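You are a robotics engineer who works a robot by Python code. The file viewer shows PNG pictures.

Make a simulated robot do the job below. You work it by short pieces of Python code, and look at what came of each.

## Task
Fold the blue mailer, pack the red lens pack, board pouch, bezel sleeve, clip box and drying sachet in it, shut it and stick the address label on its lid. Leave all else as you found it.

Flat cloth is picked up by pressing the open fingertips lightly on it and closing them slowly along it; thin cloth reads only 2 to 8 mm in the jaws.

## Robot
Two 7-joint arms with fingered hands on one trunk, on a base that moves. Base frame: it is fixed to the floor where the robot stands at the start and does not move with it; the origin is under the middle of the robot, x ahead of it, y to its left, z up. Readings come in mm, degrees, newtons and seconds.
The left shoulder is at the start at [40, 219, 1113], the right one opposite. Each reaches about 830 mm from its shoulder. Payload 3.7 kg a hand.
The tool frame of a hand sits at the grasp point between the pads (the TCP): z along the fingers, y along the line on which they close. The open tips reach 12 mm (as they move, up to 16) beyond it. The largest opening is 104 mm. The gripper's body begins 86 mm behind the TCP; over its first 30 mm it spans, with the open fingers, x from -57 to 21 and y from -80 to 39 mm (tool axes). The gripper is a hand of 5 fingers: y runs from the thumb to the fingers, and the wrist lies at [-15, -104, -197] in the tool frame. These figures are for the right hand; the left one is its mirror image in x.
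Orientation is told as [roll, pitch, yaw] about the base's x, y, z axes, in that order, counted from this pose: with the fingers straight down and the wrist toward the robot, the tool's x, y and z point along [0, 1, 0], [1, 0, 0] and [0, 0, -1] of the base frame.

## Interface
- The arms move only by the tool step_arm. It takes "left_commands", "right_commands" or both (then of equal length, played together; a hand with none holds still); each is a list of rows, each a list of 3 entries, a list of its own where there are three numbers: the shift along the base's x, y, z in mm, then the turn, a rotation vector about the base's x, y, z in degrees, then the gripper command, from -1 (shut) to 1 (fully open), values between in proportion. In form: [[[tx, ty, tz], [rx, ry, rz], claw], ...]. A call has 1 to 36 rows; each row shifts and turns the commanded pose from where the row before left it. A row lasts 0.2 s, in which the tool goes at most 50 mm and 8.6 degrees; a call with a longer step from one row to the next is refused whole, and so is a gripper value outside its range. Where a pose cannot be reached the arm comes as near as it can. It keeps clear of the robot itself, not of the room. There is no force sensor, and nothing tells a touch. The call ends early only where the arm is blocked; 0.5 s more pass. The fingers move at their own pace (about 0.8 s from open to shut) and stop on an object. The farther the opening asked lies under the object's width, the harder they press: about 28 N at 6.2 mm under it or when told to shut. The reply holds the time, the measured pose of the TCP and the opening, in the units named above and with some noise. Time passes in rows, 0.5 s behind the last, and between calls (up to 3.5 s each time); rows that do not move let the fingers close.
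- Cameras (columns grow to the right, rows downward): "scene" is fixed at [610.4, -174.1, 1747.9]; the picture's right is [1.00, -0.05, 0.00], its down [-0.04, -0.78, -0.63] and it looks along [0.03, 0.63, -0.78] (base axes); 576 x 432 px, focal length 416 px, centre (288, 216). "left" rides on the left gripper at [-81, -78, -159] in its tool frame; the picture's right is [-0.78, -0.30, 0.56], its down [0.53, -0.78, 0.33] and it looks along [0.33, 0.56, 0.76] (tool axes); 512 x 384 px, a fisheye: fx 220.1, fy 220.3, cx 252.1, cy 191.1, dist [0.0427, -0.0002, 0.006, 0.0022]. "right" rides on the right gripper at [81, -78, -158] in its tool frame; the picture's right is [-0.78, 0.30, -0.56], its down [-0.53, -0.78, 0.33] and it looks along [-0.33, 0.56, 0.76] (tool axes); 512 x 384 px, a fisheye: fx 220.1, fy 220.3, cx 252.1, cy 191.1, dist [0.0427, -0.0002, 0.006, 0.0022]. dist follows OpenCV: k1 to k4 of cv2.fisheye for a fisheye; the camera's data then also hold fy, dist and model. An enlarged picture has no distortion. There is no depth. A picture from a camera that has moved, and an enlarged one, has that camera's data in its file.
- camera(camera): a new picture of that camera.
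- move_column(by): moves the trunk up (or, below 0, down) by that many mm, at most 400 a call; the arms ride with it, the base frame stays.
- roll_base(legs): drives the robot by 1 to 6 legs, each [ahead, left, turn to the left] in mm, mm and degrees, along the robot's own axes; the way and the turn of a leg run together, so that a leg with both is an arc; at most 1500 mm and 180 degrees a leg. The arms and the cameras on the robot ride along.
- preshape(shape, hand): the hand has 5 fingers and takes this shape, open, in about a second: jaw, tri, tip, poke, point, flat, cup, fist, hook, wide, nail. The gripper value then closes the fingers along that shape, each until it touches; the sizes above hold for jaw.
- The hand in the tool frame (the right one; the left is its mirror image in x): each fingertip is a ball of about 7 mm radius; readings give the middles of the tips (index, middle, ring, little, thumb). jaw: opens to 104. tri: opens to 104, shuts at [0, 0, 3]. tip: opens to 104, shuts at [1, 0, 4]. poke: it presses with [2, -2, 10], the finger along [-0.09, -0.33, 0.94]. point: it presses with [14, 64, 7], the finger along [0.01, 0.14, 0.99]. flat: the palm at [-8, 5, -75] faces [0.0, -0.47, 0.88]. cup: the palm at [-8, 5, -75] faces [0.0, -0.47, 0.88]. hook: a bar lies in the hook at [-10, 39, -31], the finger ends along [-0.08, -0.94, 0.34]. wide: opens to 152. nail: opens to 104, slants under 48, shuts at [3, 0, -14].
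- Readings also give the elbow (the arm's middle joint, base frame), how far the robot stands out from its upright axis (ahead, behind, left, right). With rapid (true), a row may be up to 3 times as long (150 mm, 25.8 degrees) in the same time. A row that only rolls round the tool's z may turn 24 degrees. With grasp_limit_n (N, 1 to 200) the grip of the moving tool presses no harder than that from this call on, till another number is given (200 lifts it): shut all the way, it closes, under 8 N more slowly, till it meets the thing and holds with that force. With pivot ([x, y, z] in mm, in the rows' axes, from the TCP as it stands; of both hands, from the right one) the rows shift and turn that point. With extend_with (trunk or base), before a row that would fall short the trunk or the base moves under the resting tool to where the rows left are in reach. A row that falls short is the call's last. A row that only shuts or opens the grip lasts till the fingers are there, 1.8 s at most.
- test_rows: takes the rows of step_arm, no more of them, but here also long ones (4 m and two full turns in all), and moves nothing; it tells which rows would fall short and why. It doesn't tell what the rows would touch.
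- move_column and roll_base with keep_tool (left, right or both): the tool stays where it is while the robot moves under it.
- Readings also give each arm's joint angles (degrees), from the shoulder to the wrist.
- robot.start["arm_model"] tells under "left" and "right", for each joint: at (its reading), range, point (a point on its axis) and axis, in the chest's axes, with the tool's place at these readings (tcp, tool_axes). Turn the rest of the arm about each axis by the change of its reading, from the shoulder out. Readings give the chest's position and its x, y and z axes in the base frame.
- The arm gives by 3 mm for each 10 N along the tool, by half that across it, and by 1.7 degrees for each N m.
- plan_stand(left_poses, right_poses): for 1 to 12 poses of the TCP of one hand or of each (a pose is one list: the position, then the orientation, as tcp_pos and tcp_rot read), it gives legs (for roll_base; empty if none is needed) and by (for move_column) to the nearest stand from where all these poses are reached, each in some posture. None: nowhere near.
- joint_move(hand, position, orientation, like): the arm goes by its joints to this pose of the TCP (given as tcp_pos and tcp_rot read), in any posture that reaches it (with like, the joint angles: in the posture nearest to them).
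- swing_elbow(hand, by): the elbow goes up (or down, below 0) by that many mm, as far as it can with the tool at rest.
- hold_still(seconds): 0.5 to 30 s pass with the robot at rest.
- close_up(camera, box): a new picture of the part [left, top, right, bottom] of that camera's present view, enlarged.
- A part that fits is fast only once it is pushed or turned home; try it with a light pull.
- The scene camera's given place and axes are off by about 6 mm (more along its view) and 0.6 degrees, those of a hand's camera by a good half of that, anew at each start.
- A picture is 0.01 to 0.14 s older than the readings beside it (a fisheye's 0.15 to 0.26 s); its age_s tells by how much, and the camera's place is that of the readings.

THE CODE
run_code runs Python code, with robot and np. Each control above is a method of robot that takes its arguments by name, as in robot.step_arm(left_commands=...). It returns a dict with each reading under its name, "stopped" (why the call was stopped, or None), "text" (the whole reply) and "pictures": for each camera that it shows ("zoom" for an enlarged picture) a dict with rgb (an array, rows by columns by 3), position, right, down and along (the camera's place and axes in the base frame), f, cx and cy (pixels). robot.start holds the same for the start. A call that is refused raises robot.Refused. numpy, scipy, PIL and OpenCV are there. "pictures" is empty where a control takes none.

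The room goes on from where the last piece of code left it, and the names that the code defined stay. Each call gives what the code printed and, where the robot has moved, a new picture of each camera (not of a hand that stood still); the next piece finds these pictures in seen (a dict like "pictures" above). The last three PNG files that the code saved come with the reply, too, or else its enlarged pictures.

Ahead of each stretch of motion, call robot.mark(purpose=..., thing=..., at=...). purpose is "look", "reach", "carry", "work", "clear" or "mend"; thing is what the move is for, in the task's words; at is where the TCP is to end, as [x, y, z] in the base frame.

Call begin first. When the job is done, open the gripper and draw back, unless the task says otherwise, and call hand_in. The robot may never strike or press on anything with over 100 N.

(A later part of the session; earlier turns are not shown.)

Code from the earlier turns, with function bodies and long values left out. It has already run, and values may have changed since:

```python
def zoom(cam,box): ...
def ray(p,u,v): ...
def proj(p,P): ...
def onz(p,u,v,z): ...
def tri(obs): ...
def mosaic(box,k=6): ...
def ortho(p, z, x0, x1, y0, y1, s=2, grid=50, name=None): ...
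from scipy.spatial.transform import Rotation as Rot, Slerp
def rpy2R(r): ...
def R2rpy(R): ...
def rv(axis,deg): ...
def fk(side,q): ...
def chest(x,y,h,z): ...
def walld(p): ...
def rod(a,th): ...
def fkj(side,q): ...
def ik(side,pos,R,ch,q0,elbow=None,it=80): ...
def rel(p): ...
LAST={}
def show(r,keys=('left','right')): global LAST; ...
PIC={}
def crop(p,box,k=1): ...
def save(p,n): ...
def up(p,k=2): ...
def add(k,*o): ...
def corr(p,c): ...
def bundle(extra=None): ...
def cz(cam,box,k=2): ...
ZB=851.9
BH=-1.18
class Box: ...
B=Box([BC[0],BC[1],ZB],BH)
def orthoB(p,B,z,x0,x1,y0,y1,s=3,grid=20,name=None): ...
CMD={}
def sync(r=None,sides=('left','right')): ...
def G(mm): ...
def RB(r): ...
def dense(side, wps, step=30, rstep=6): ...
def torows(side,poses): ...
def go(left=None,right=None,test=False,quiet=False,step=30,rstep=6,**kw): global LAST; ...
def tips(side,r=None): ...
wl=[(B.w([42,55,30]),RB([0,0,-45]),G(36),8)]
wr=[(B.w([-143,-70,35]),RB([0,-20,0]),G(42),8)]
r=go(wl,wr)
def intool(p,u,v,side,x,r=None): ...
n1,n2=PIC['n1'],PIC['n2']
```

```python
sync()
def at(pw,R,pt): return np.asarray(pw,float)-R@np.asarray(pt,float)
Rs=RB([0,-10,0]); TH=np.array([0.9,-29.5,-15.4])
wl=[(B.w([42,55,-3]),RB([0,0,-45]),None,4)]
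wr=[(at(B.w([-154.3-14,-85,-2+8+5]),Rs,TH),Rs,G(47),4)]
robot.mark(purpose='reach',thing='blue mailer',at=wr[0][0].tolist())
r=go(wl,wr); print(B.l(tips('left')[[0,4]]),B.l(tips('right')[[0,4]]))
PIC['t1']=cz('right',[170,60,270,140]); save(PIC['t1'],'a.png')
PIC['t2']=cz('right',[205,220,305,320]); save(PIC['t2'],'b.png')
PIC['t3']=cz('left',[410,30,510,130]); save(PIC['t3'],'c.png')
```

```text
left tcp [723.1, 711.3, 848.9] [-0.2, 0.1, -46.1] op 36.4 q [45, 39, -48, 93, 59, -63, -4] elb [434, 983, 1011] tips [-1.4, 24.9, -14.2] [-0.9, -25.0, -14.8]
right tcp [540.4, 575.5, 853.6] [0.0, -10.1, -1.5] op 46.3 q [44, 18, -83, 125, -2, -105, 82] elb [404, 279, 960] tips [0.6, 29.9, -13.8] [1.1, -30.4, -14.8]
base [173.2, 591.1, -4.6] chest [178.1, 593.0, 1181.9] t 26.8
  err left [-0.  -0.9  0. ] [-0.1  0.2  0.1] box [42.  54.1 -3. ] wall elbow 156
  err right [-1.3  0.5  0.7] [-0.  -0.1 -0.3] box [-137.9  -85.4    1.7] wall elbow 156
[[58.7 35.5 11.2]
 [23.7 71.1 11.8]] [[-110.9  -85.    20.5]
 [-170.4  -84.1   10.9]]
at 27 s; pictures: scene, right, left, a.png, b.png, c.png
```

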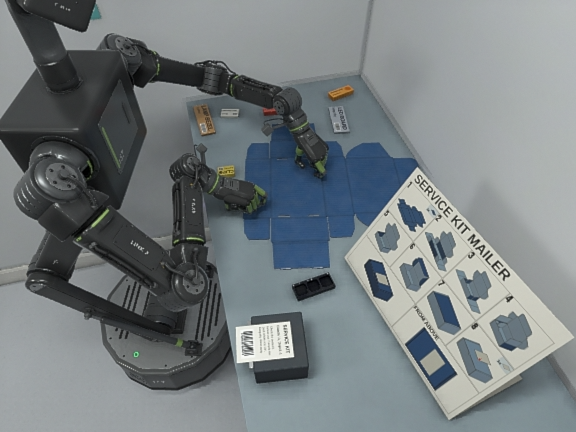

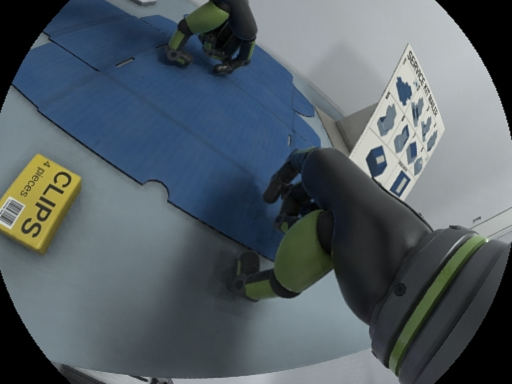

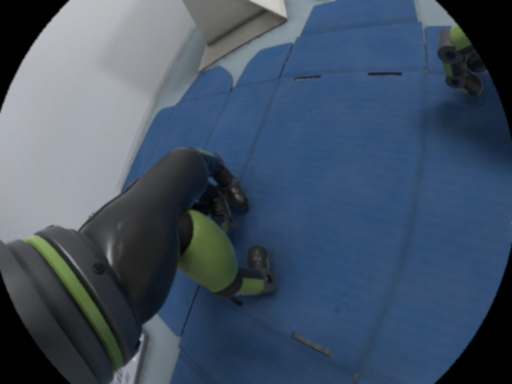

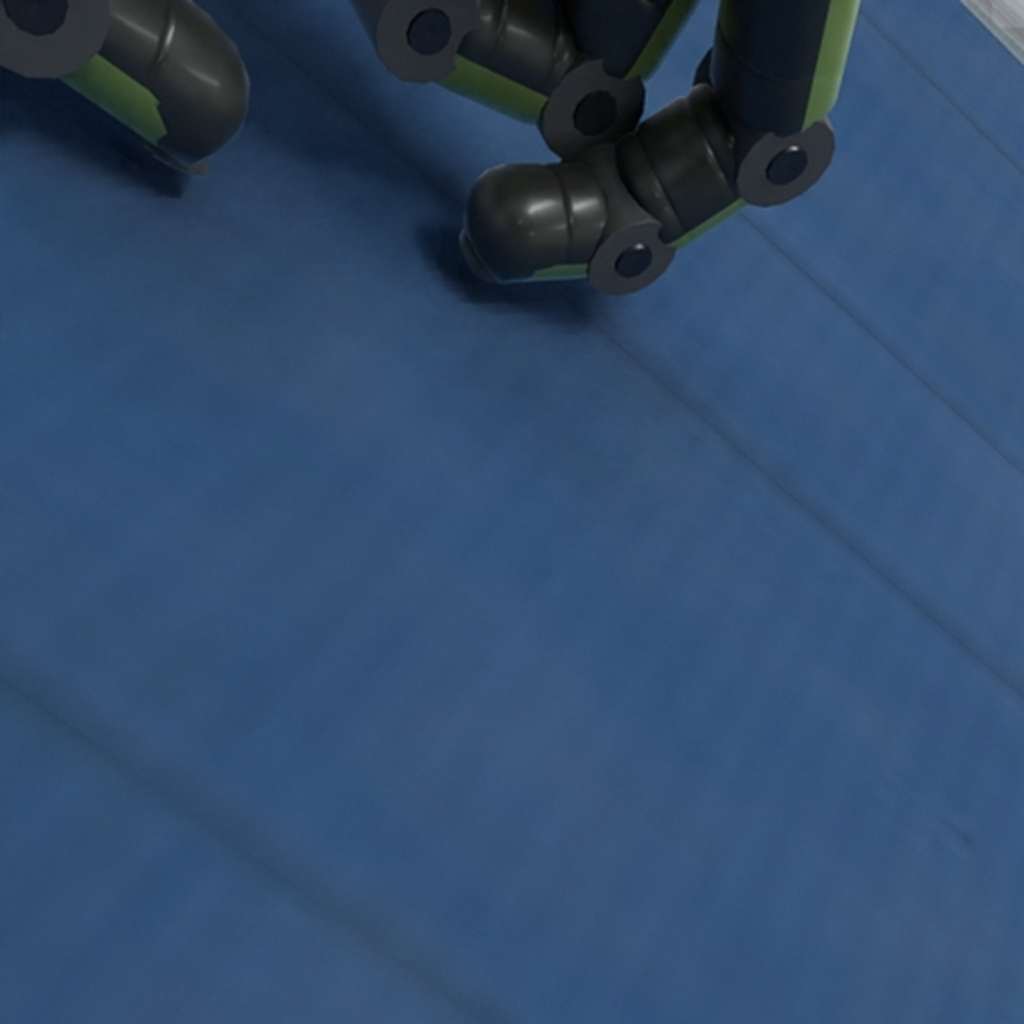

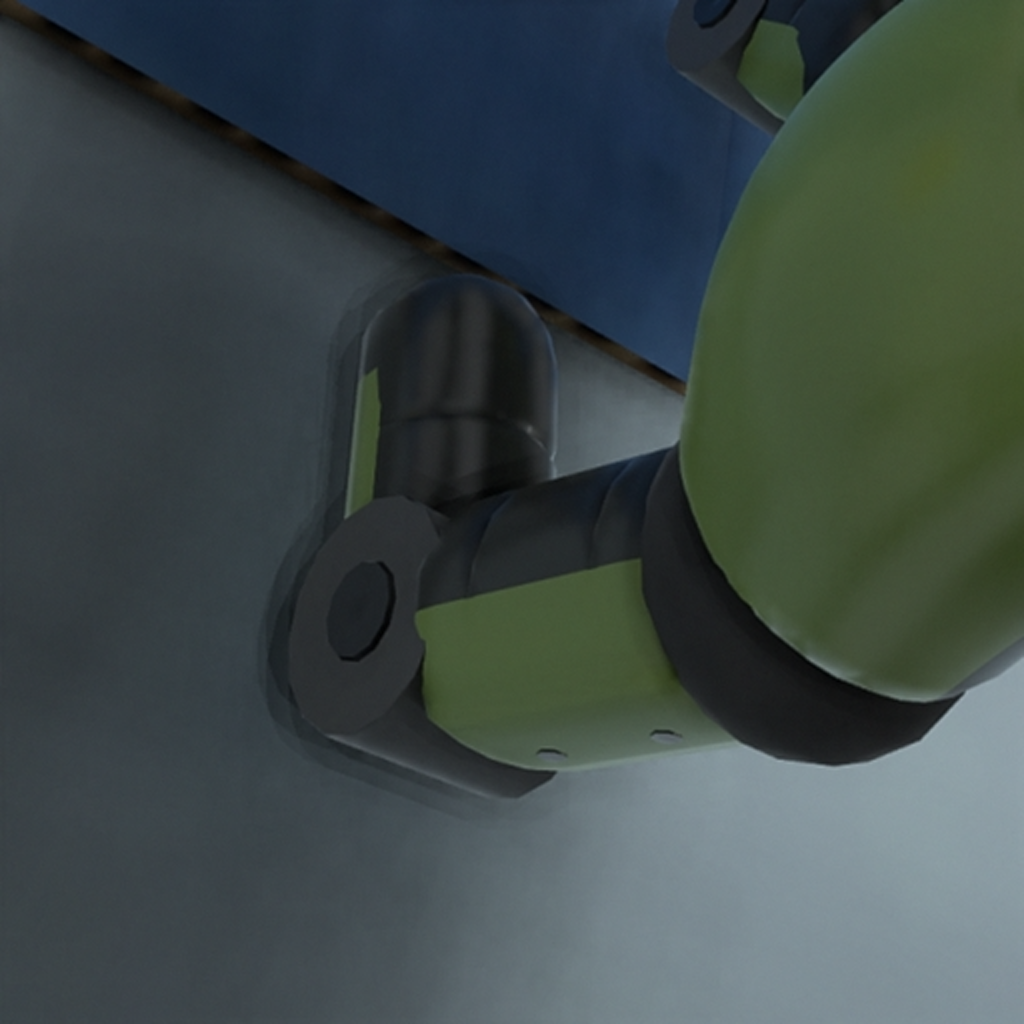

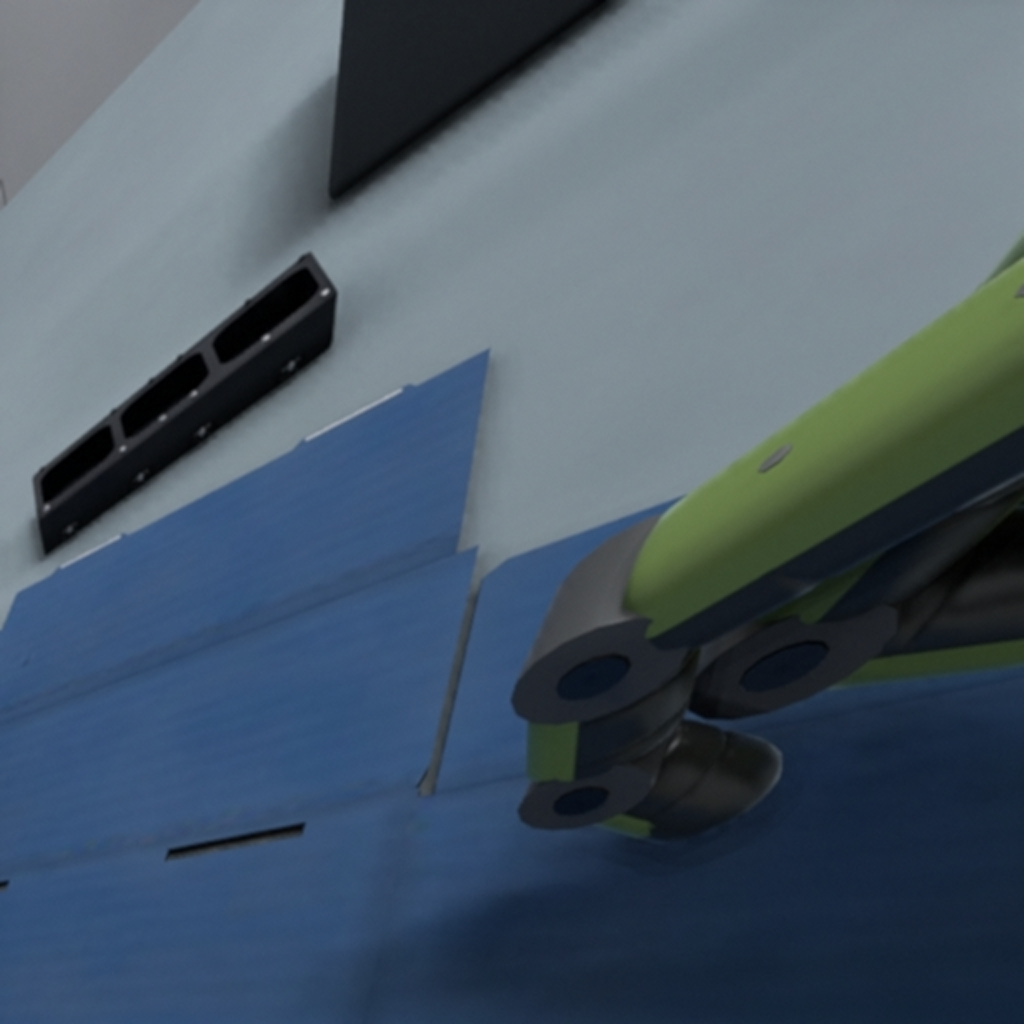

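```python
robot.mark(purpose='work',thing='blue mailer',at=(CMD['left'][0]-[0,0,7]).tolist())
z0={s:(B.l(tips(s)[4])[2],CMD[s][0][2]) for s in ('left','right')}
act={'left':True,'right':True}; lim={'left':2.2,'right':0.9}
for k,d in enumerate([3.5,1.5,1.5,1.5,1.5,1.5,1.5]):
    w={s:[(CMD[s][0]-[0,0,d],None,None,1)] for s in act if act[s]}
    if not w: break
    r=go(quiet=True,**w)
    for s in act:
        t=B.l(tips(s)[[0,4]]); lag=(z0[s][1]-CMD[s][0][2])-(z0[s][0]-t[1,2])
        print(k,s,'cmd z',round(CMD[s][0][2],1),r[s+'_tcp_pos'],r[s+'_tcp_rot'],'idx',t[0],'thumb',t[1],r[s+'_fingertips'][4],'lag',round(lag,1))
        if lag>lim[s]: act[s]=False
```

```text
0 left cmd z 845.4 [723.2, 709.8, 847.6] [-0.1, 0.0, -46.1] idx [58.8 34.1  9.9] thumb [23.8 69.6 10.5] [-0.9, -25.0, -14.8] lag 2.2
0 right cmd z 849.4 [540.9, 575.8, 848.6] [0.1, -9.9, -1.4] idx [-110.3  -84.6   15.4] thumb [-169.9  -83.9    6.1] [1.1, -30.4, -14.8] lag -1.4
1 left cmd z 843.9 [723.9, 708.8, 846.3] [-0.1, -0.2, -46.1] idx [58.7 33.3  8.3] thumb [23.3 68.6  9.3] [-1.8, -25.8, -15.0] lag 2.5
1 right cmd z 847.9 [540.6, 575.7, 848.1] [0.1, -9.9, -1.4] idx [-110.6  -84.8   14.9] thumb [-170.2  -84.     5.6] [1.1, -30.4, -14.8] lag -0.4
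2 left cmd z 843.9 [723.8, 709.2, 846.2] [-0.1, -0.3, -46.0] idx [58.7 33.   8.5] thumb [23.1 69.   9.2] [-1.8, -25.8, -15.0] lag 2.3
2 right cmd z 846.4 [541.2, 576.2, 849.1] [0.2, -10.0, -1.3] idx [-110.1  -84.2   16. ] thumb [-169.6  -83.6    6.5] [1.1, -30.4, -14.8] lag 2.1
at 29 s; pictures: scene, right, left
```

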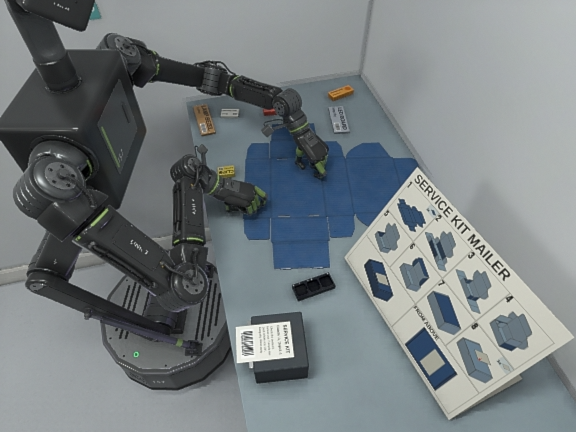

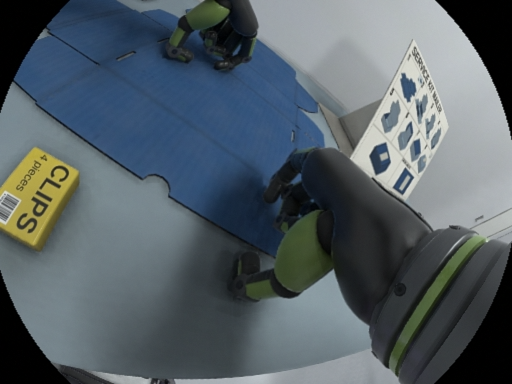

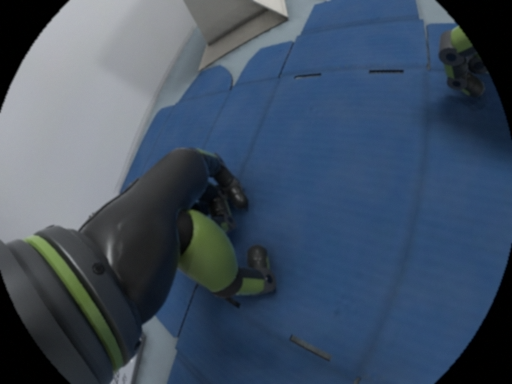

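```python
PIC['t1']=cz('right',[160,15,260,95]); save(PIC['t1'],'a.png')
PIC['t2']=cz('right',[205,220,305,320]); save(PIC['t2'],'b.png')
p=cz('scene',[200,110,400,280]); _=orthoB(p,B,0,-220,200,-300,300,s=2,name='c.png')
for i in range(5):
    r=robot.camera(camera='scene'); print(r.get('left_tcp_pos'),r.get('right_tcp_pos'),r.get('right_fingertips',[0]*5)[4],r.get('clock'))
```

```text
None None 0 None
None None 0 None
None None 0 None
None None 0 None
None None 0 None
at 29 s; pictures: a.png, b.png, c.png
```

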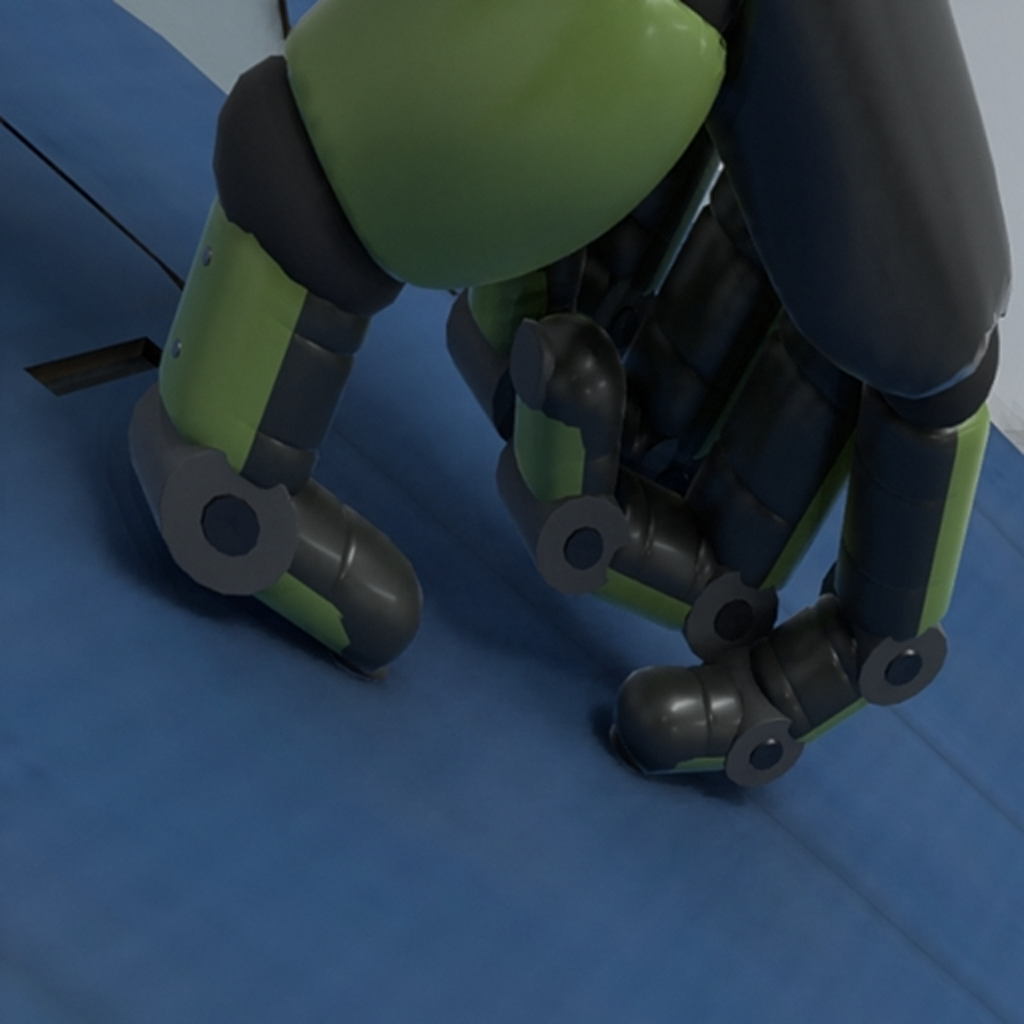

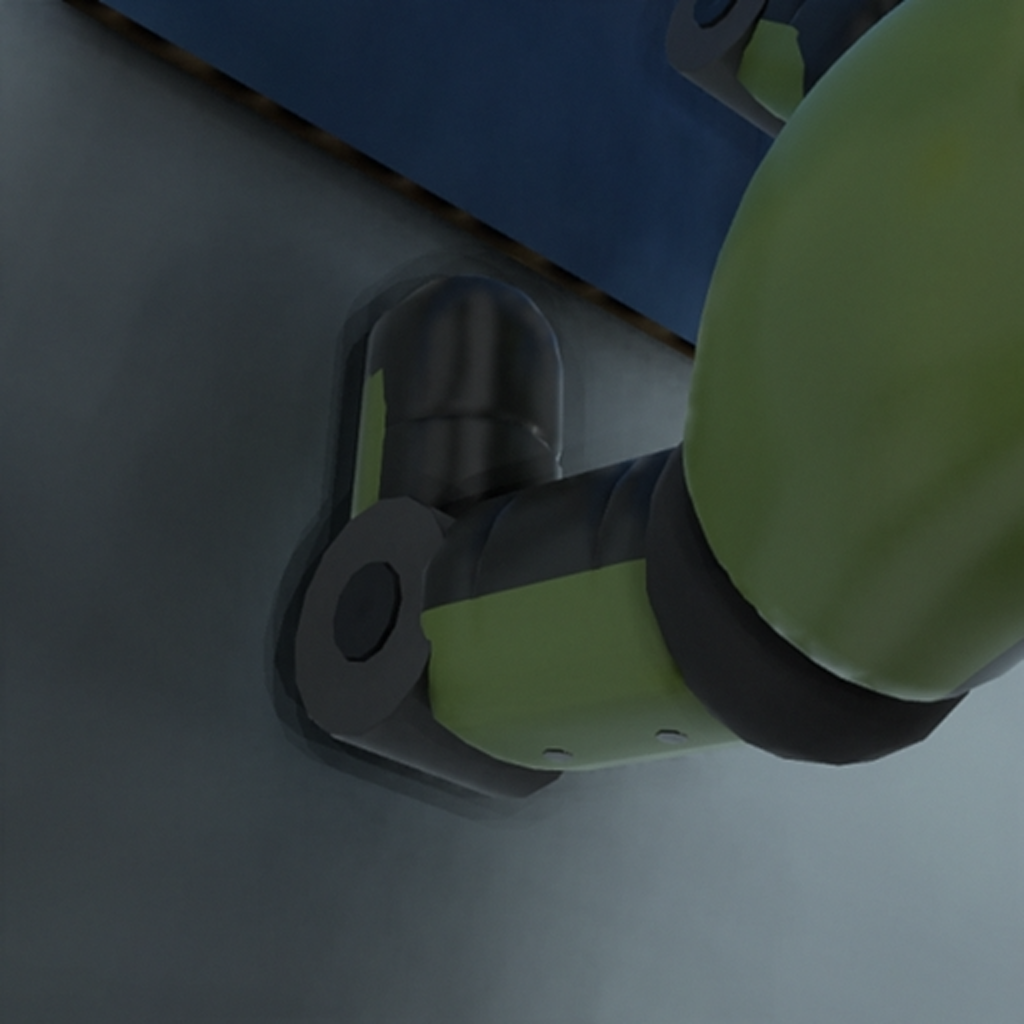

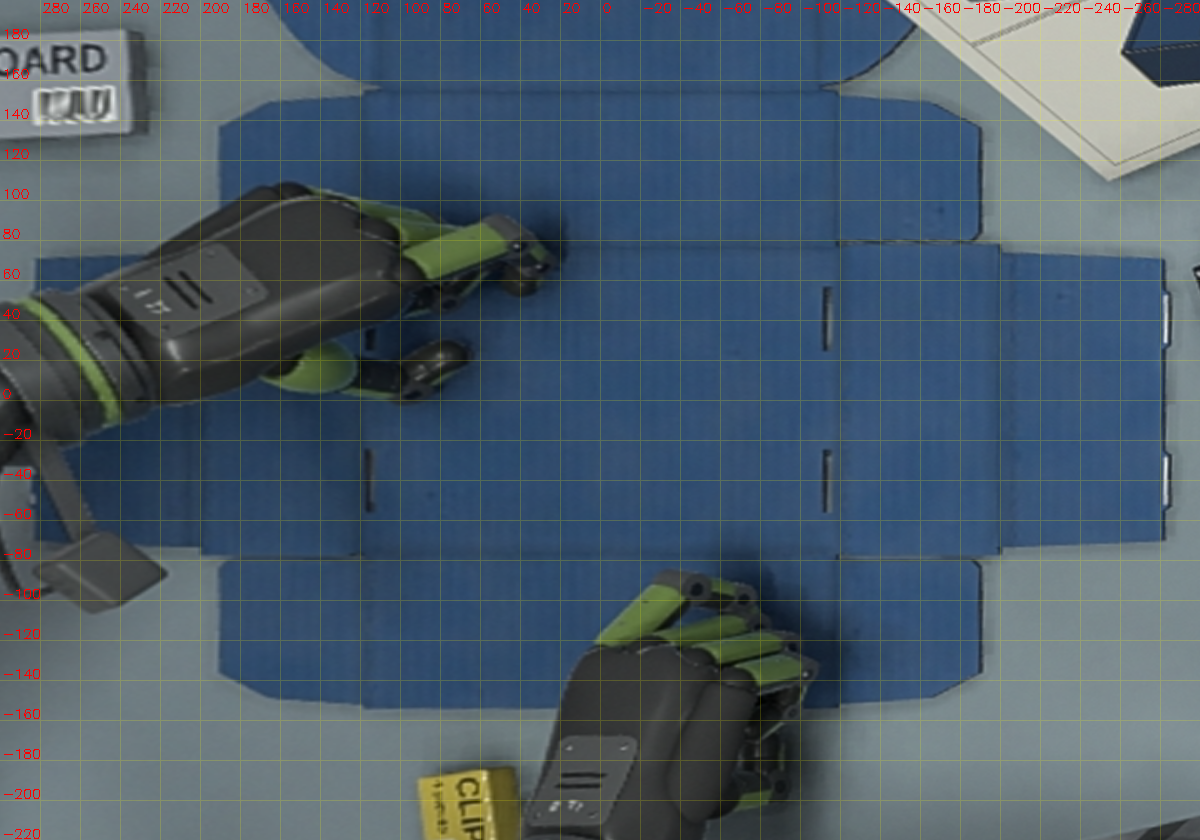

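```python
robot.mark(purpose='work',thing='blue mailer front wall',at=(CMD['right'][0]+B.R@[13,0,0]).tolist())
r=go(left=[(CMD['left'][0]-[0,0,1],None,None,1)],right=[(CMD['right'][0]+B.R@[13,0,0.3],None,None,4)])
print(B.l(tips('right')[[0,4]]),B.l(tips('left')[[0,4]]))
PIC['t2']=cz('right',[205,220,305,320]); save(PIC['t2'],'b.png')
```

```text
left tcp [723.4, 711.3, 846.7] [-0.2, -0.6, -46.0] op 35.3 q [44, 38, -48, 92, 58, -62, -4] elb [433, 979, 1009] tips [-2.3, 24.8, -14.1] [-1.8, -25.8, -15.0]
right tcp [552.2, 575.9, 849.0] [0.2, -9.6, -1.5] op 47.4 q [44, 18, -83, 122, 0, -102, 81] elb [407, 276, 964] tips [0.6, 29.9, -13.8] [0.4, -32.2, -14.0]
base [173.2, 591.1, -4.6] chest [175.9, 592.9, 1183.8] t 30.3
  err left [ 0.3 -0.9  3.8] [-0.6 -0.3  0.2] box [42.3 54.1 -5.2] wall elbow 160
  err right [-2.5  1.2  2.3] [ 0.2  0.4 -0.3] box [-126.1  -84.8   -2.9] wall elbow 160
[[ -98.9  -84.4   15.7]
 [-160.2  -84.2    5.5]] [[58.2 35.1  9.2]
 [22.6 71.2  9.5]]
at 30 s; pictures: scene, right, b.png
```

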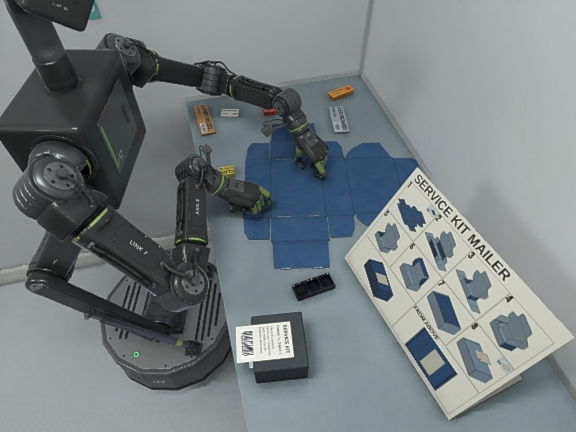

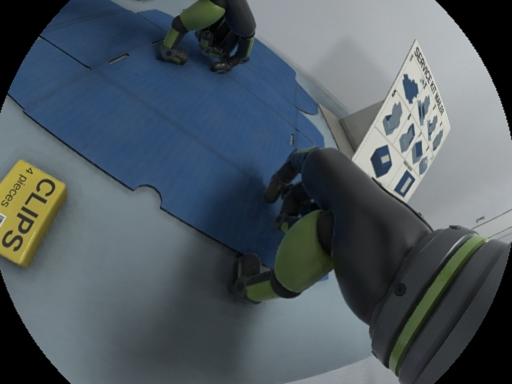

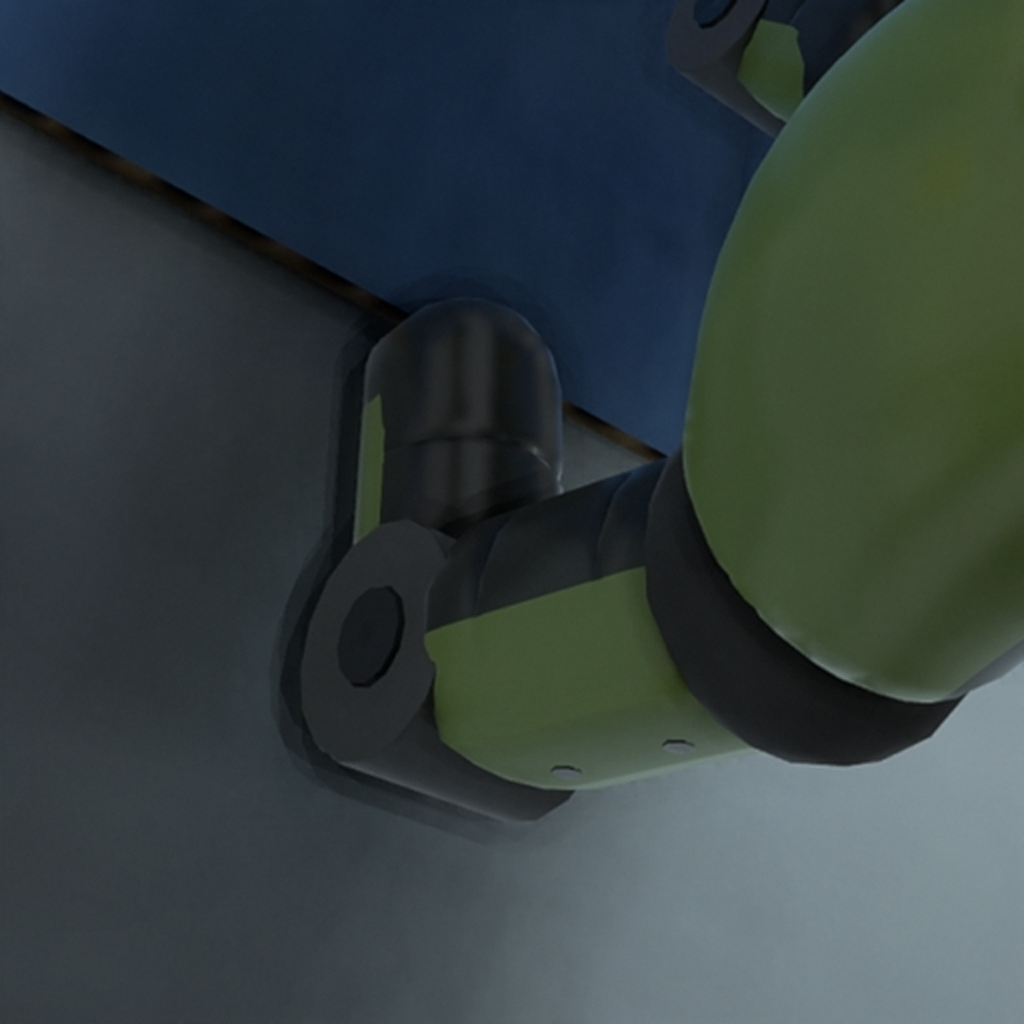

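```python
c0=CMD['right'][0].copy()
r=go(right=[(c0+B.R@[0.8,0,3],None,None,1),(c0+B.R@[1.2,0,7],None,None,1),(c0+B.R@[1.8,0,13],None,None,1)])
print(B.l(tips('right')[[0,4]]),B.l(tips('left')[[0,4]]))
PIC['t2']=cz('right',[205,220,305,320]); save(PIC['t2'],'b.png')
```

```text
right tcp [556.2, 575.3, 860.0] [0.2, -10.0, -1.4] op 46.5 q [45, 18, -82, 123, 1, -103, 80] elb [412, 278, 967] tips [0.6, 29.9, -13.8] [1.0, -30.5, -13.7]
base [173.3, 591.2, -4.6] chest [177.3, 593.7, 1183.8] t 31.7
  err right [-0.3  0.6  0.3] [ 0.2 -0.  -0.2] box [-122.1  -85.3    8.1] wall elbow 159
[[ -95.   -84.9   26.9]
 [-154.5  -84.2   16.3]] [[59.7 34.1  9. ]
 [23.  71.1  9.1]]
at 32 s; pictures: scene, right, b.png
```

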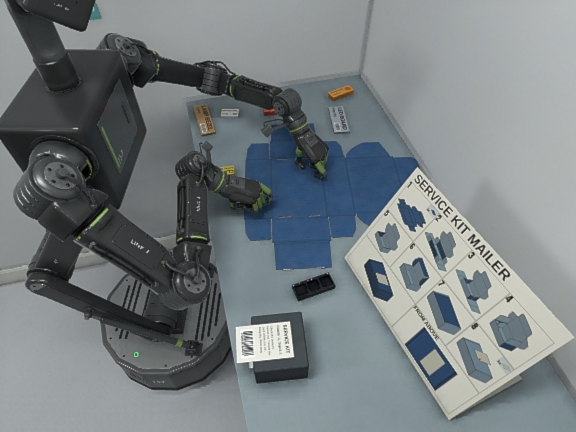

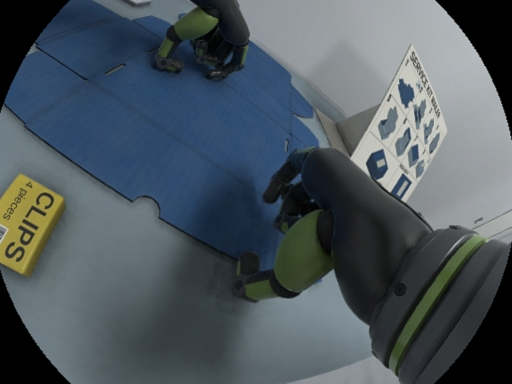

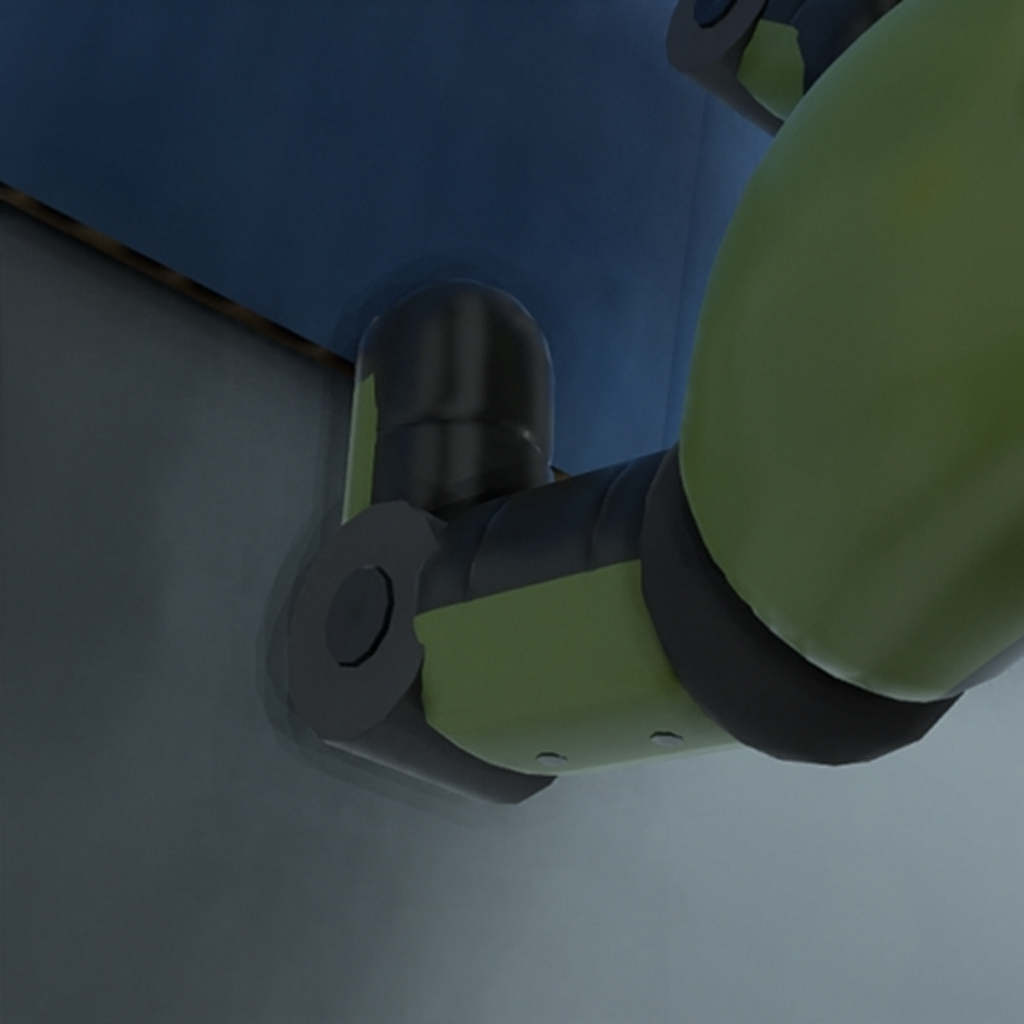

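```python
p=cz('scene',[225,130,345,280]); _=orthoB(p,B,0,-200,100,-300,200,s=3,name='c.png')
p2=cz('right',[90,150,270,290]); _=orthoB(p2,B,0,-200,-60,-140,60,s=5,grid=10,name='a.png')
```

```text
at 32 s; pictures: c.png, a.png
```

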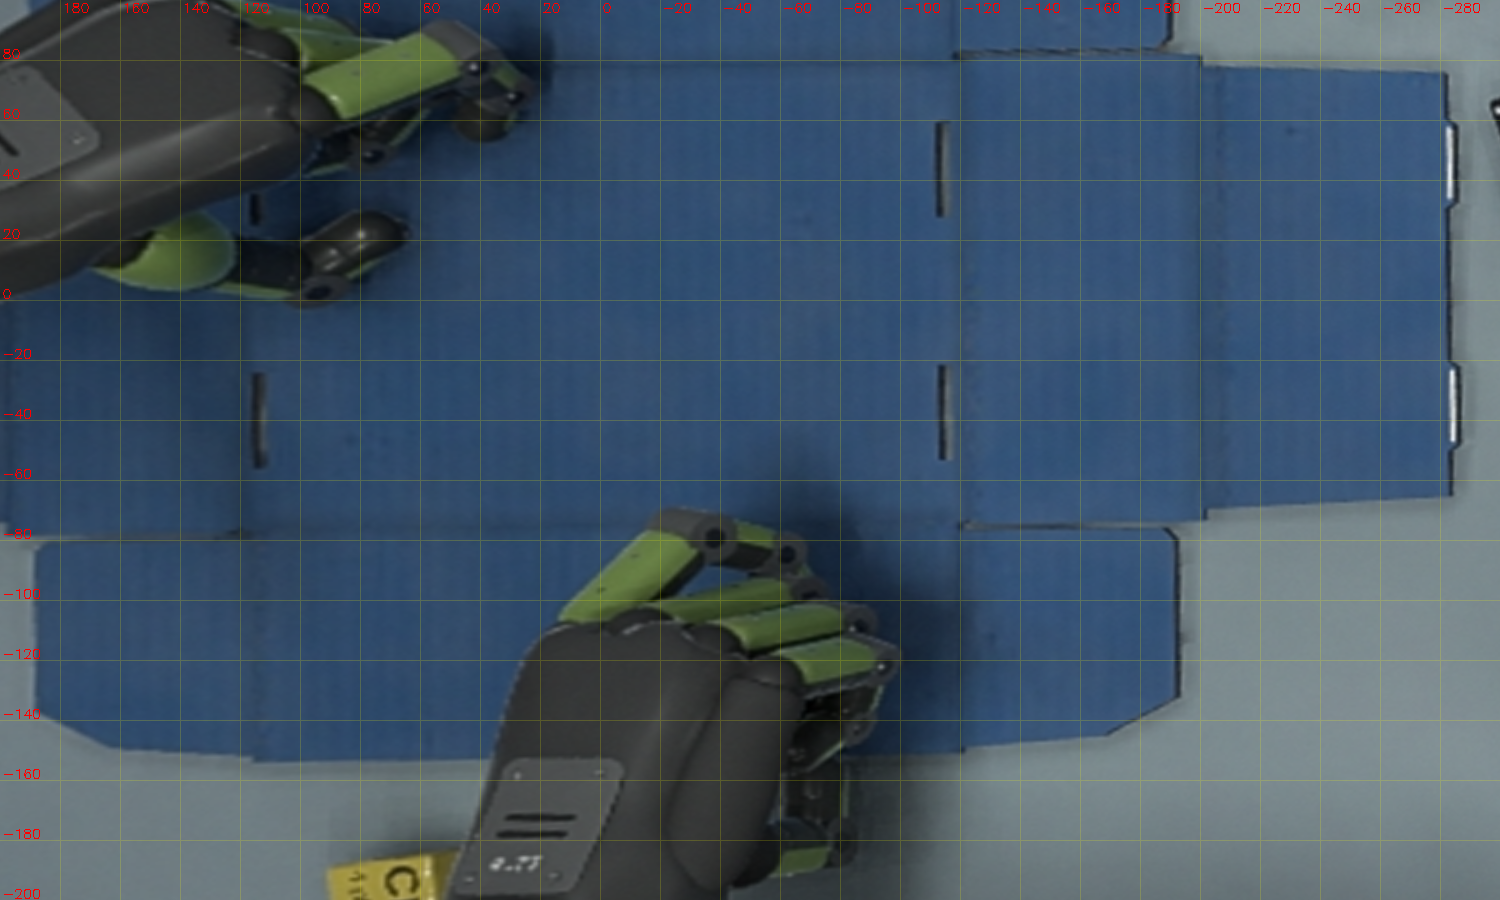

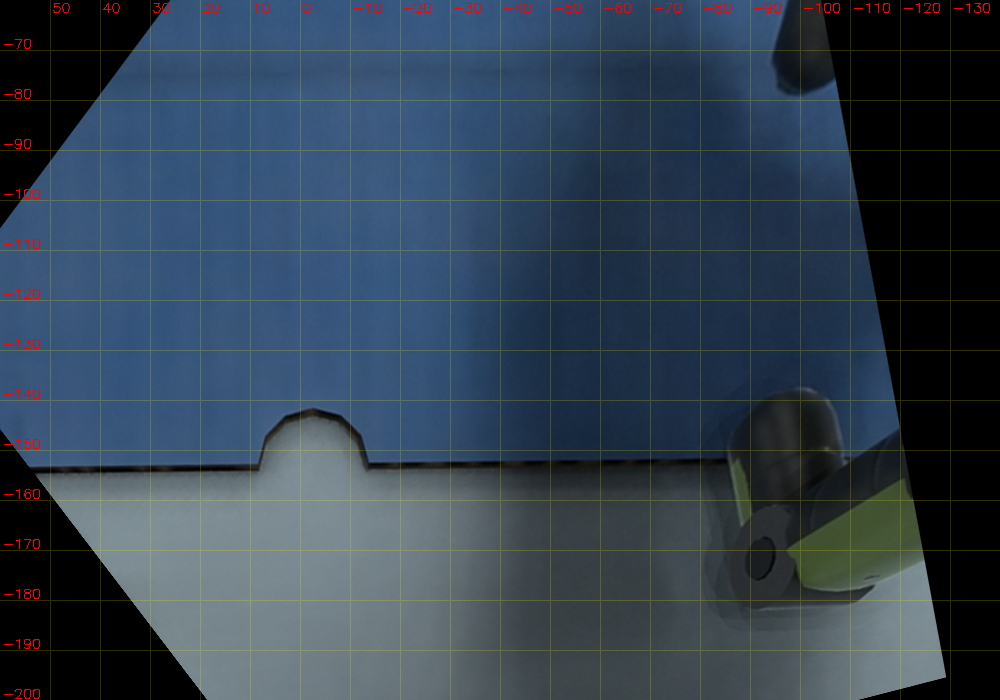

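```python
def moved(p,side,r_from,pos,rpy):
    R1=rpy2R(r_from[side+'_tcp_rot']); R2=rpy2R(rpy); D=R2@R1.T
    q=dict(p); q['position']=np.array(pos)+D@(p['position']-np.array(r_from[side+'_tcp_pos']))
    for k in ('right','down','along'): q[k]=D@p[k]
    return q
t2=PIC['t2']
a=moved(t2,'right',LAST,[541.2,576.2,849.1],[0.2,-10.0,-1.3]); print('before',B.l(onz(a,72,0,ZB)),B.l(onz(a,692,346,ZB)), 'bottom',B.l(onz(a,692,361,ZB-2)))
a=moved(t2,'right',LAST,[552.2,575.9,849.0],[0.2,-9.6,-1.5]); print('contact',B.l(onz(a,0,88,ZB)),B.l(onz(a,668,457,ZB)))
print('now',B.l(onz(t2,0,183,ZB)),B.l(onz(t2,356,364,ZB)))
# thumb geometry from the picture of the left hand
t1=PIC['t1']; rr={'left_tcp_pos':[723.8,709.2,846.2],'left_tcp_rot':[-0.1,-0.3,-46.0]}
for n,u,v,x in (('IP',230,524,-11),('nailtip',388,676,-2),('nailtip',380,679,-5),('nailroot',335,655,-4),('ball front',423,600,-2),('ballc',368,612,-2),('hub bottom',235,594,-11)):
    print(n,intool(t1,u,v,'left',x,rr))
z=cz('right',[150,45,200,80]); save(z,'a.png')
```

```text
before [-155.3  -44.1    0. ] [-154.2 -114.2    0. ] bottom [-154.4 -116.1   -2. ]
contact [-154.5  -41.5    0. ] [-154.8 -113.3    0. ]
now [-152.3  -48.2    0. ] [-151.6  -85.5    0. ]
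IP [-11.  -50.8 -22.1]
nailtip [ -2.  -19.6  -5.5]
nailtip [ -5.  -22.3  -6.4]
nailroot [ -4.  -29.   -6.9]
ball front [ -2.  -19.1 -17.5]
ballc [ -2.  -25.7 -13.2]
hub bottom [-11.  -47.6 -14. ]
at 32 s; pictures: a.png
```

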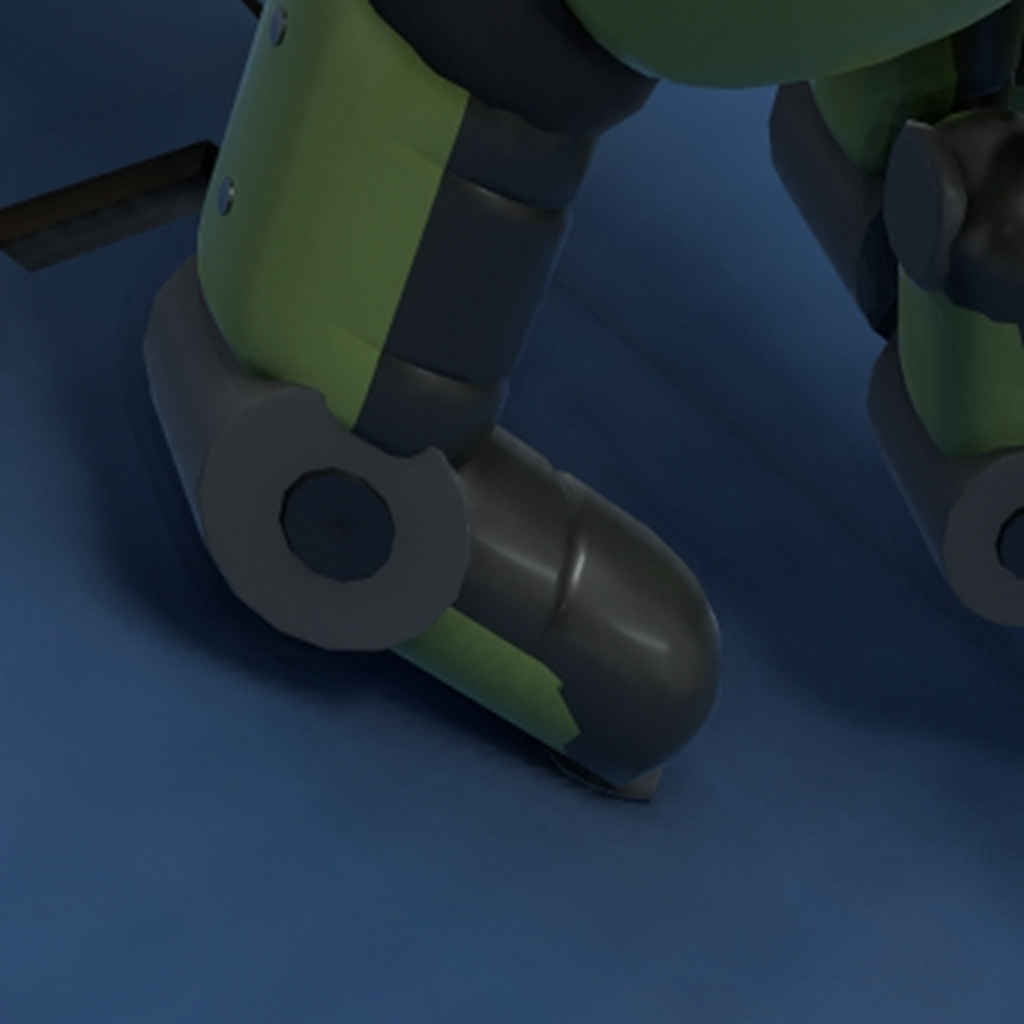

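```python
B=Box(B.w([1.7,-0.6,0]),BH+0.7)
sync(sides=('right',))
TH=np.array(LAST['right_fingertips'][4])
Rs=RB([0,-5,0])
robot.mark(purpose='mend',thing='blue mailer front wall',at=at(B.w([-160,-75,6]),Rs,TH).tolist())
r=go(left=[(CMD['left'][0]-[0,0,2],None,None,2)],
     right=[(at(B.w([-164,-79,14]),Rs,TH),Rs,None,2),(at(B.w([-167,-75,9]),Rs,TH),Rs,None,1),(at(B.w([-167,-75,5.3]),Rs,TH),Rs,None,2)])
print(B.l(tips('right')[[0,4]]),B.l(tips('left')[[0,4]]))
def edgeview(n='a.png'):
    p2=cz('right',[130,170,280,300]); _=orthoB(p2,B,0,-180,-100,-110,30,s=8,grid=10,name=n); return p2
p=edgeview()
```

```text
left tcp [725.8, 708.8, 846.8] [-0.1, -0.7, -46.1] op 35.3 q [44, 38, -48, 92, 58, -62, -4] elb [434, 980, 1009] tips [-2.0, 25.2, -13.7] [-1.8, -25.8, -15.0]
right tcp [545.2, 581.7, 845.9] [-0.4, -5.3, -0.6] op 46.5 q [45, 16, -81, 122, 5, -103, 80] elb [412, 282, 962] tips [0.6, 29.9, -13.8] [1.4, -31.3, -15.2]
base [173.2, 591.1, -4.6] chest [177.0, 593.4, 1183.4] t 33.2
  err left [ 2.7 -3.4  5.9] [-0.6 -0.4  0.1] box [43.7 51.7 -5.1] wall elbow 159
  err right [-0.5 -0.9 -0.3] [-0.4 -0.3 -0.2] box [-135.9  -76.9   -6. ] wall elbow 159
[[-107.4  -76.2   10.5]
 [-168.4  -75.3    6.2]] [[59.8 32.5  8.9]
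 [24.2 69.1  9.6]]
at 33 s; pictures: scene, right, a.png
```

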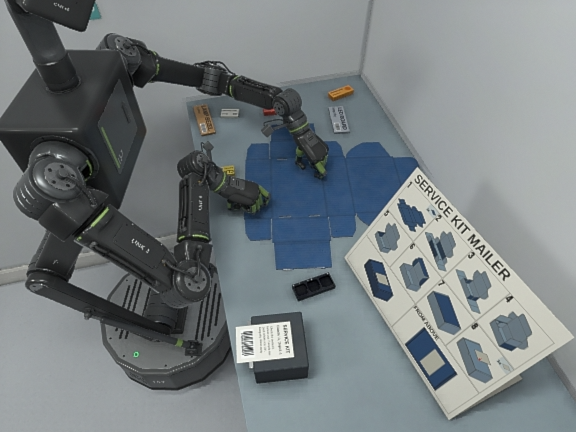

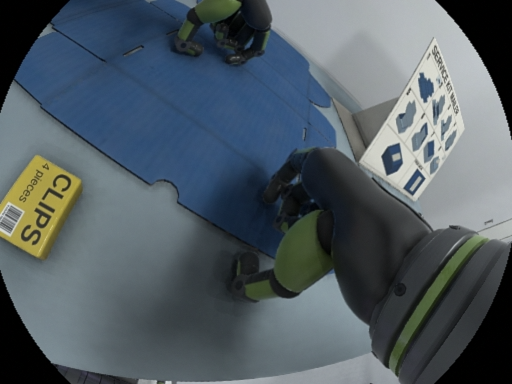

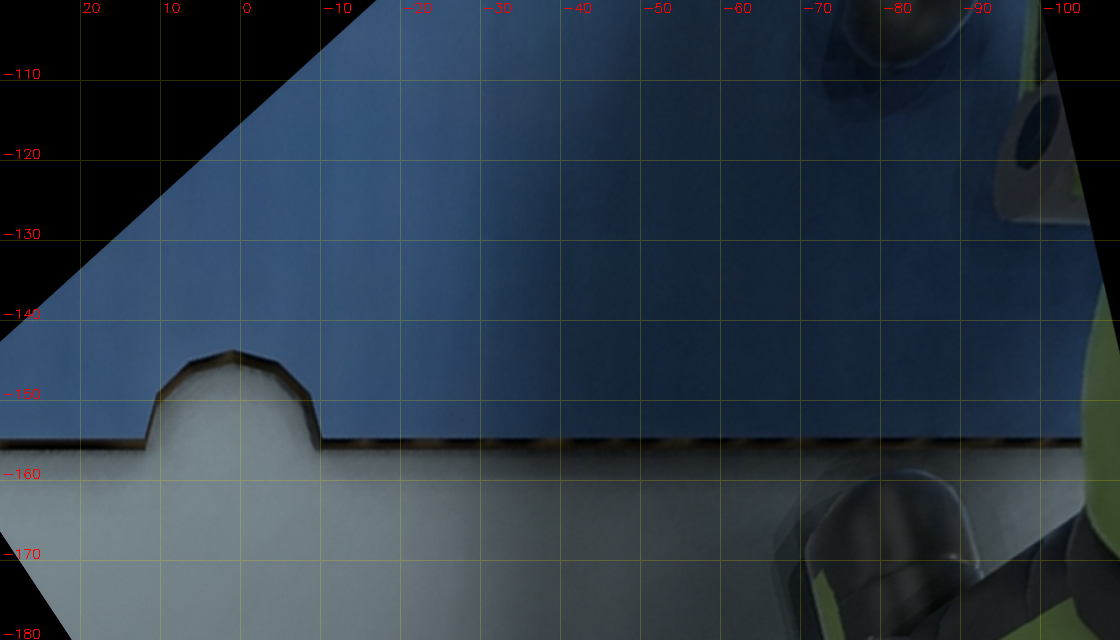

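```python
robot.mark(purpose='work',thing='blue mailer front wall',at=(CMD['right'][0]+B.R@[11,0,0]).tolist())
r=go(right=[(CMD['right'][0]+B.R@[8,0,-0.3],None,None,3)])
print(B.l(tips('right')[[0,4]])); p=edgeview('a.png')
r=go(right=[(CMD['right'][0]+B.R@[3,0,0],None,None,2)])
print(B.l(tips('right')[[0,4]])); p=edgeview('b.png')
```

```text
right tcp [553.6, 581.0, 847.1] [-0.4, -5.2, -0.5] op 46.5 q [45, 17, -80, 120, 6, -102, 79] elb [414, 280, 970] tips [0.6, 29.9, -13.8] [1.4, -31.3, -15.2]
base [173.2, 591.1, -4.6] chest [175.4, 593.3, 1183.0] t 34.1
  err right [-0.1 -1.5  1.2] [-0.4 -0.2 -0.1] box [-127.5  -77.5   -4.8] wall elbow 159
[[ -98.9  -76.8   11.6]
 [-160.   -76.     7.5]]
right tcp [553.5, 581.5, 846.7] [-0.3, -5.1, -0.5] op 46.8 q [45, 17, -80, 120, 6, -102, 79] elb [414, 279, 966] tips [0.6, 29.9, -13.8] [-0.2, -31.8, -14.3]
base [173.2, 591.1, -4.6] chest [175.0, 593.3, 1183.0] t 35.0
  err right [-3.2 -1.   0.8] [-0.3 -0.1 -0. ] box [-127.6  -77.    -5.2] wall elbow 159
[[ -99.   -76.3   11.2]
 [-160.5  -77.1    6.2]]
at 35 s; pictures: scene, right, a.png, b.png
```

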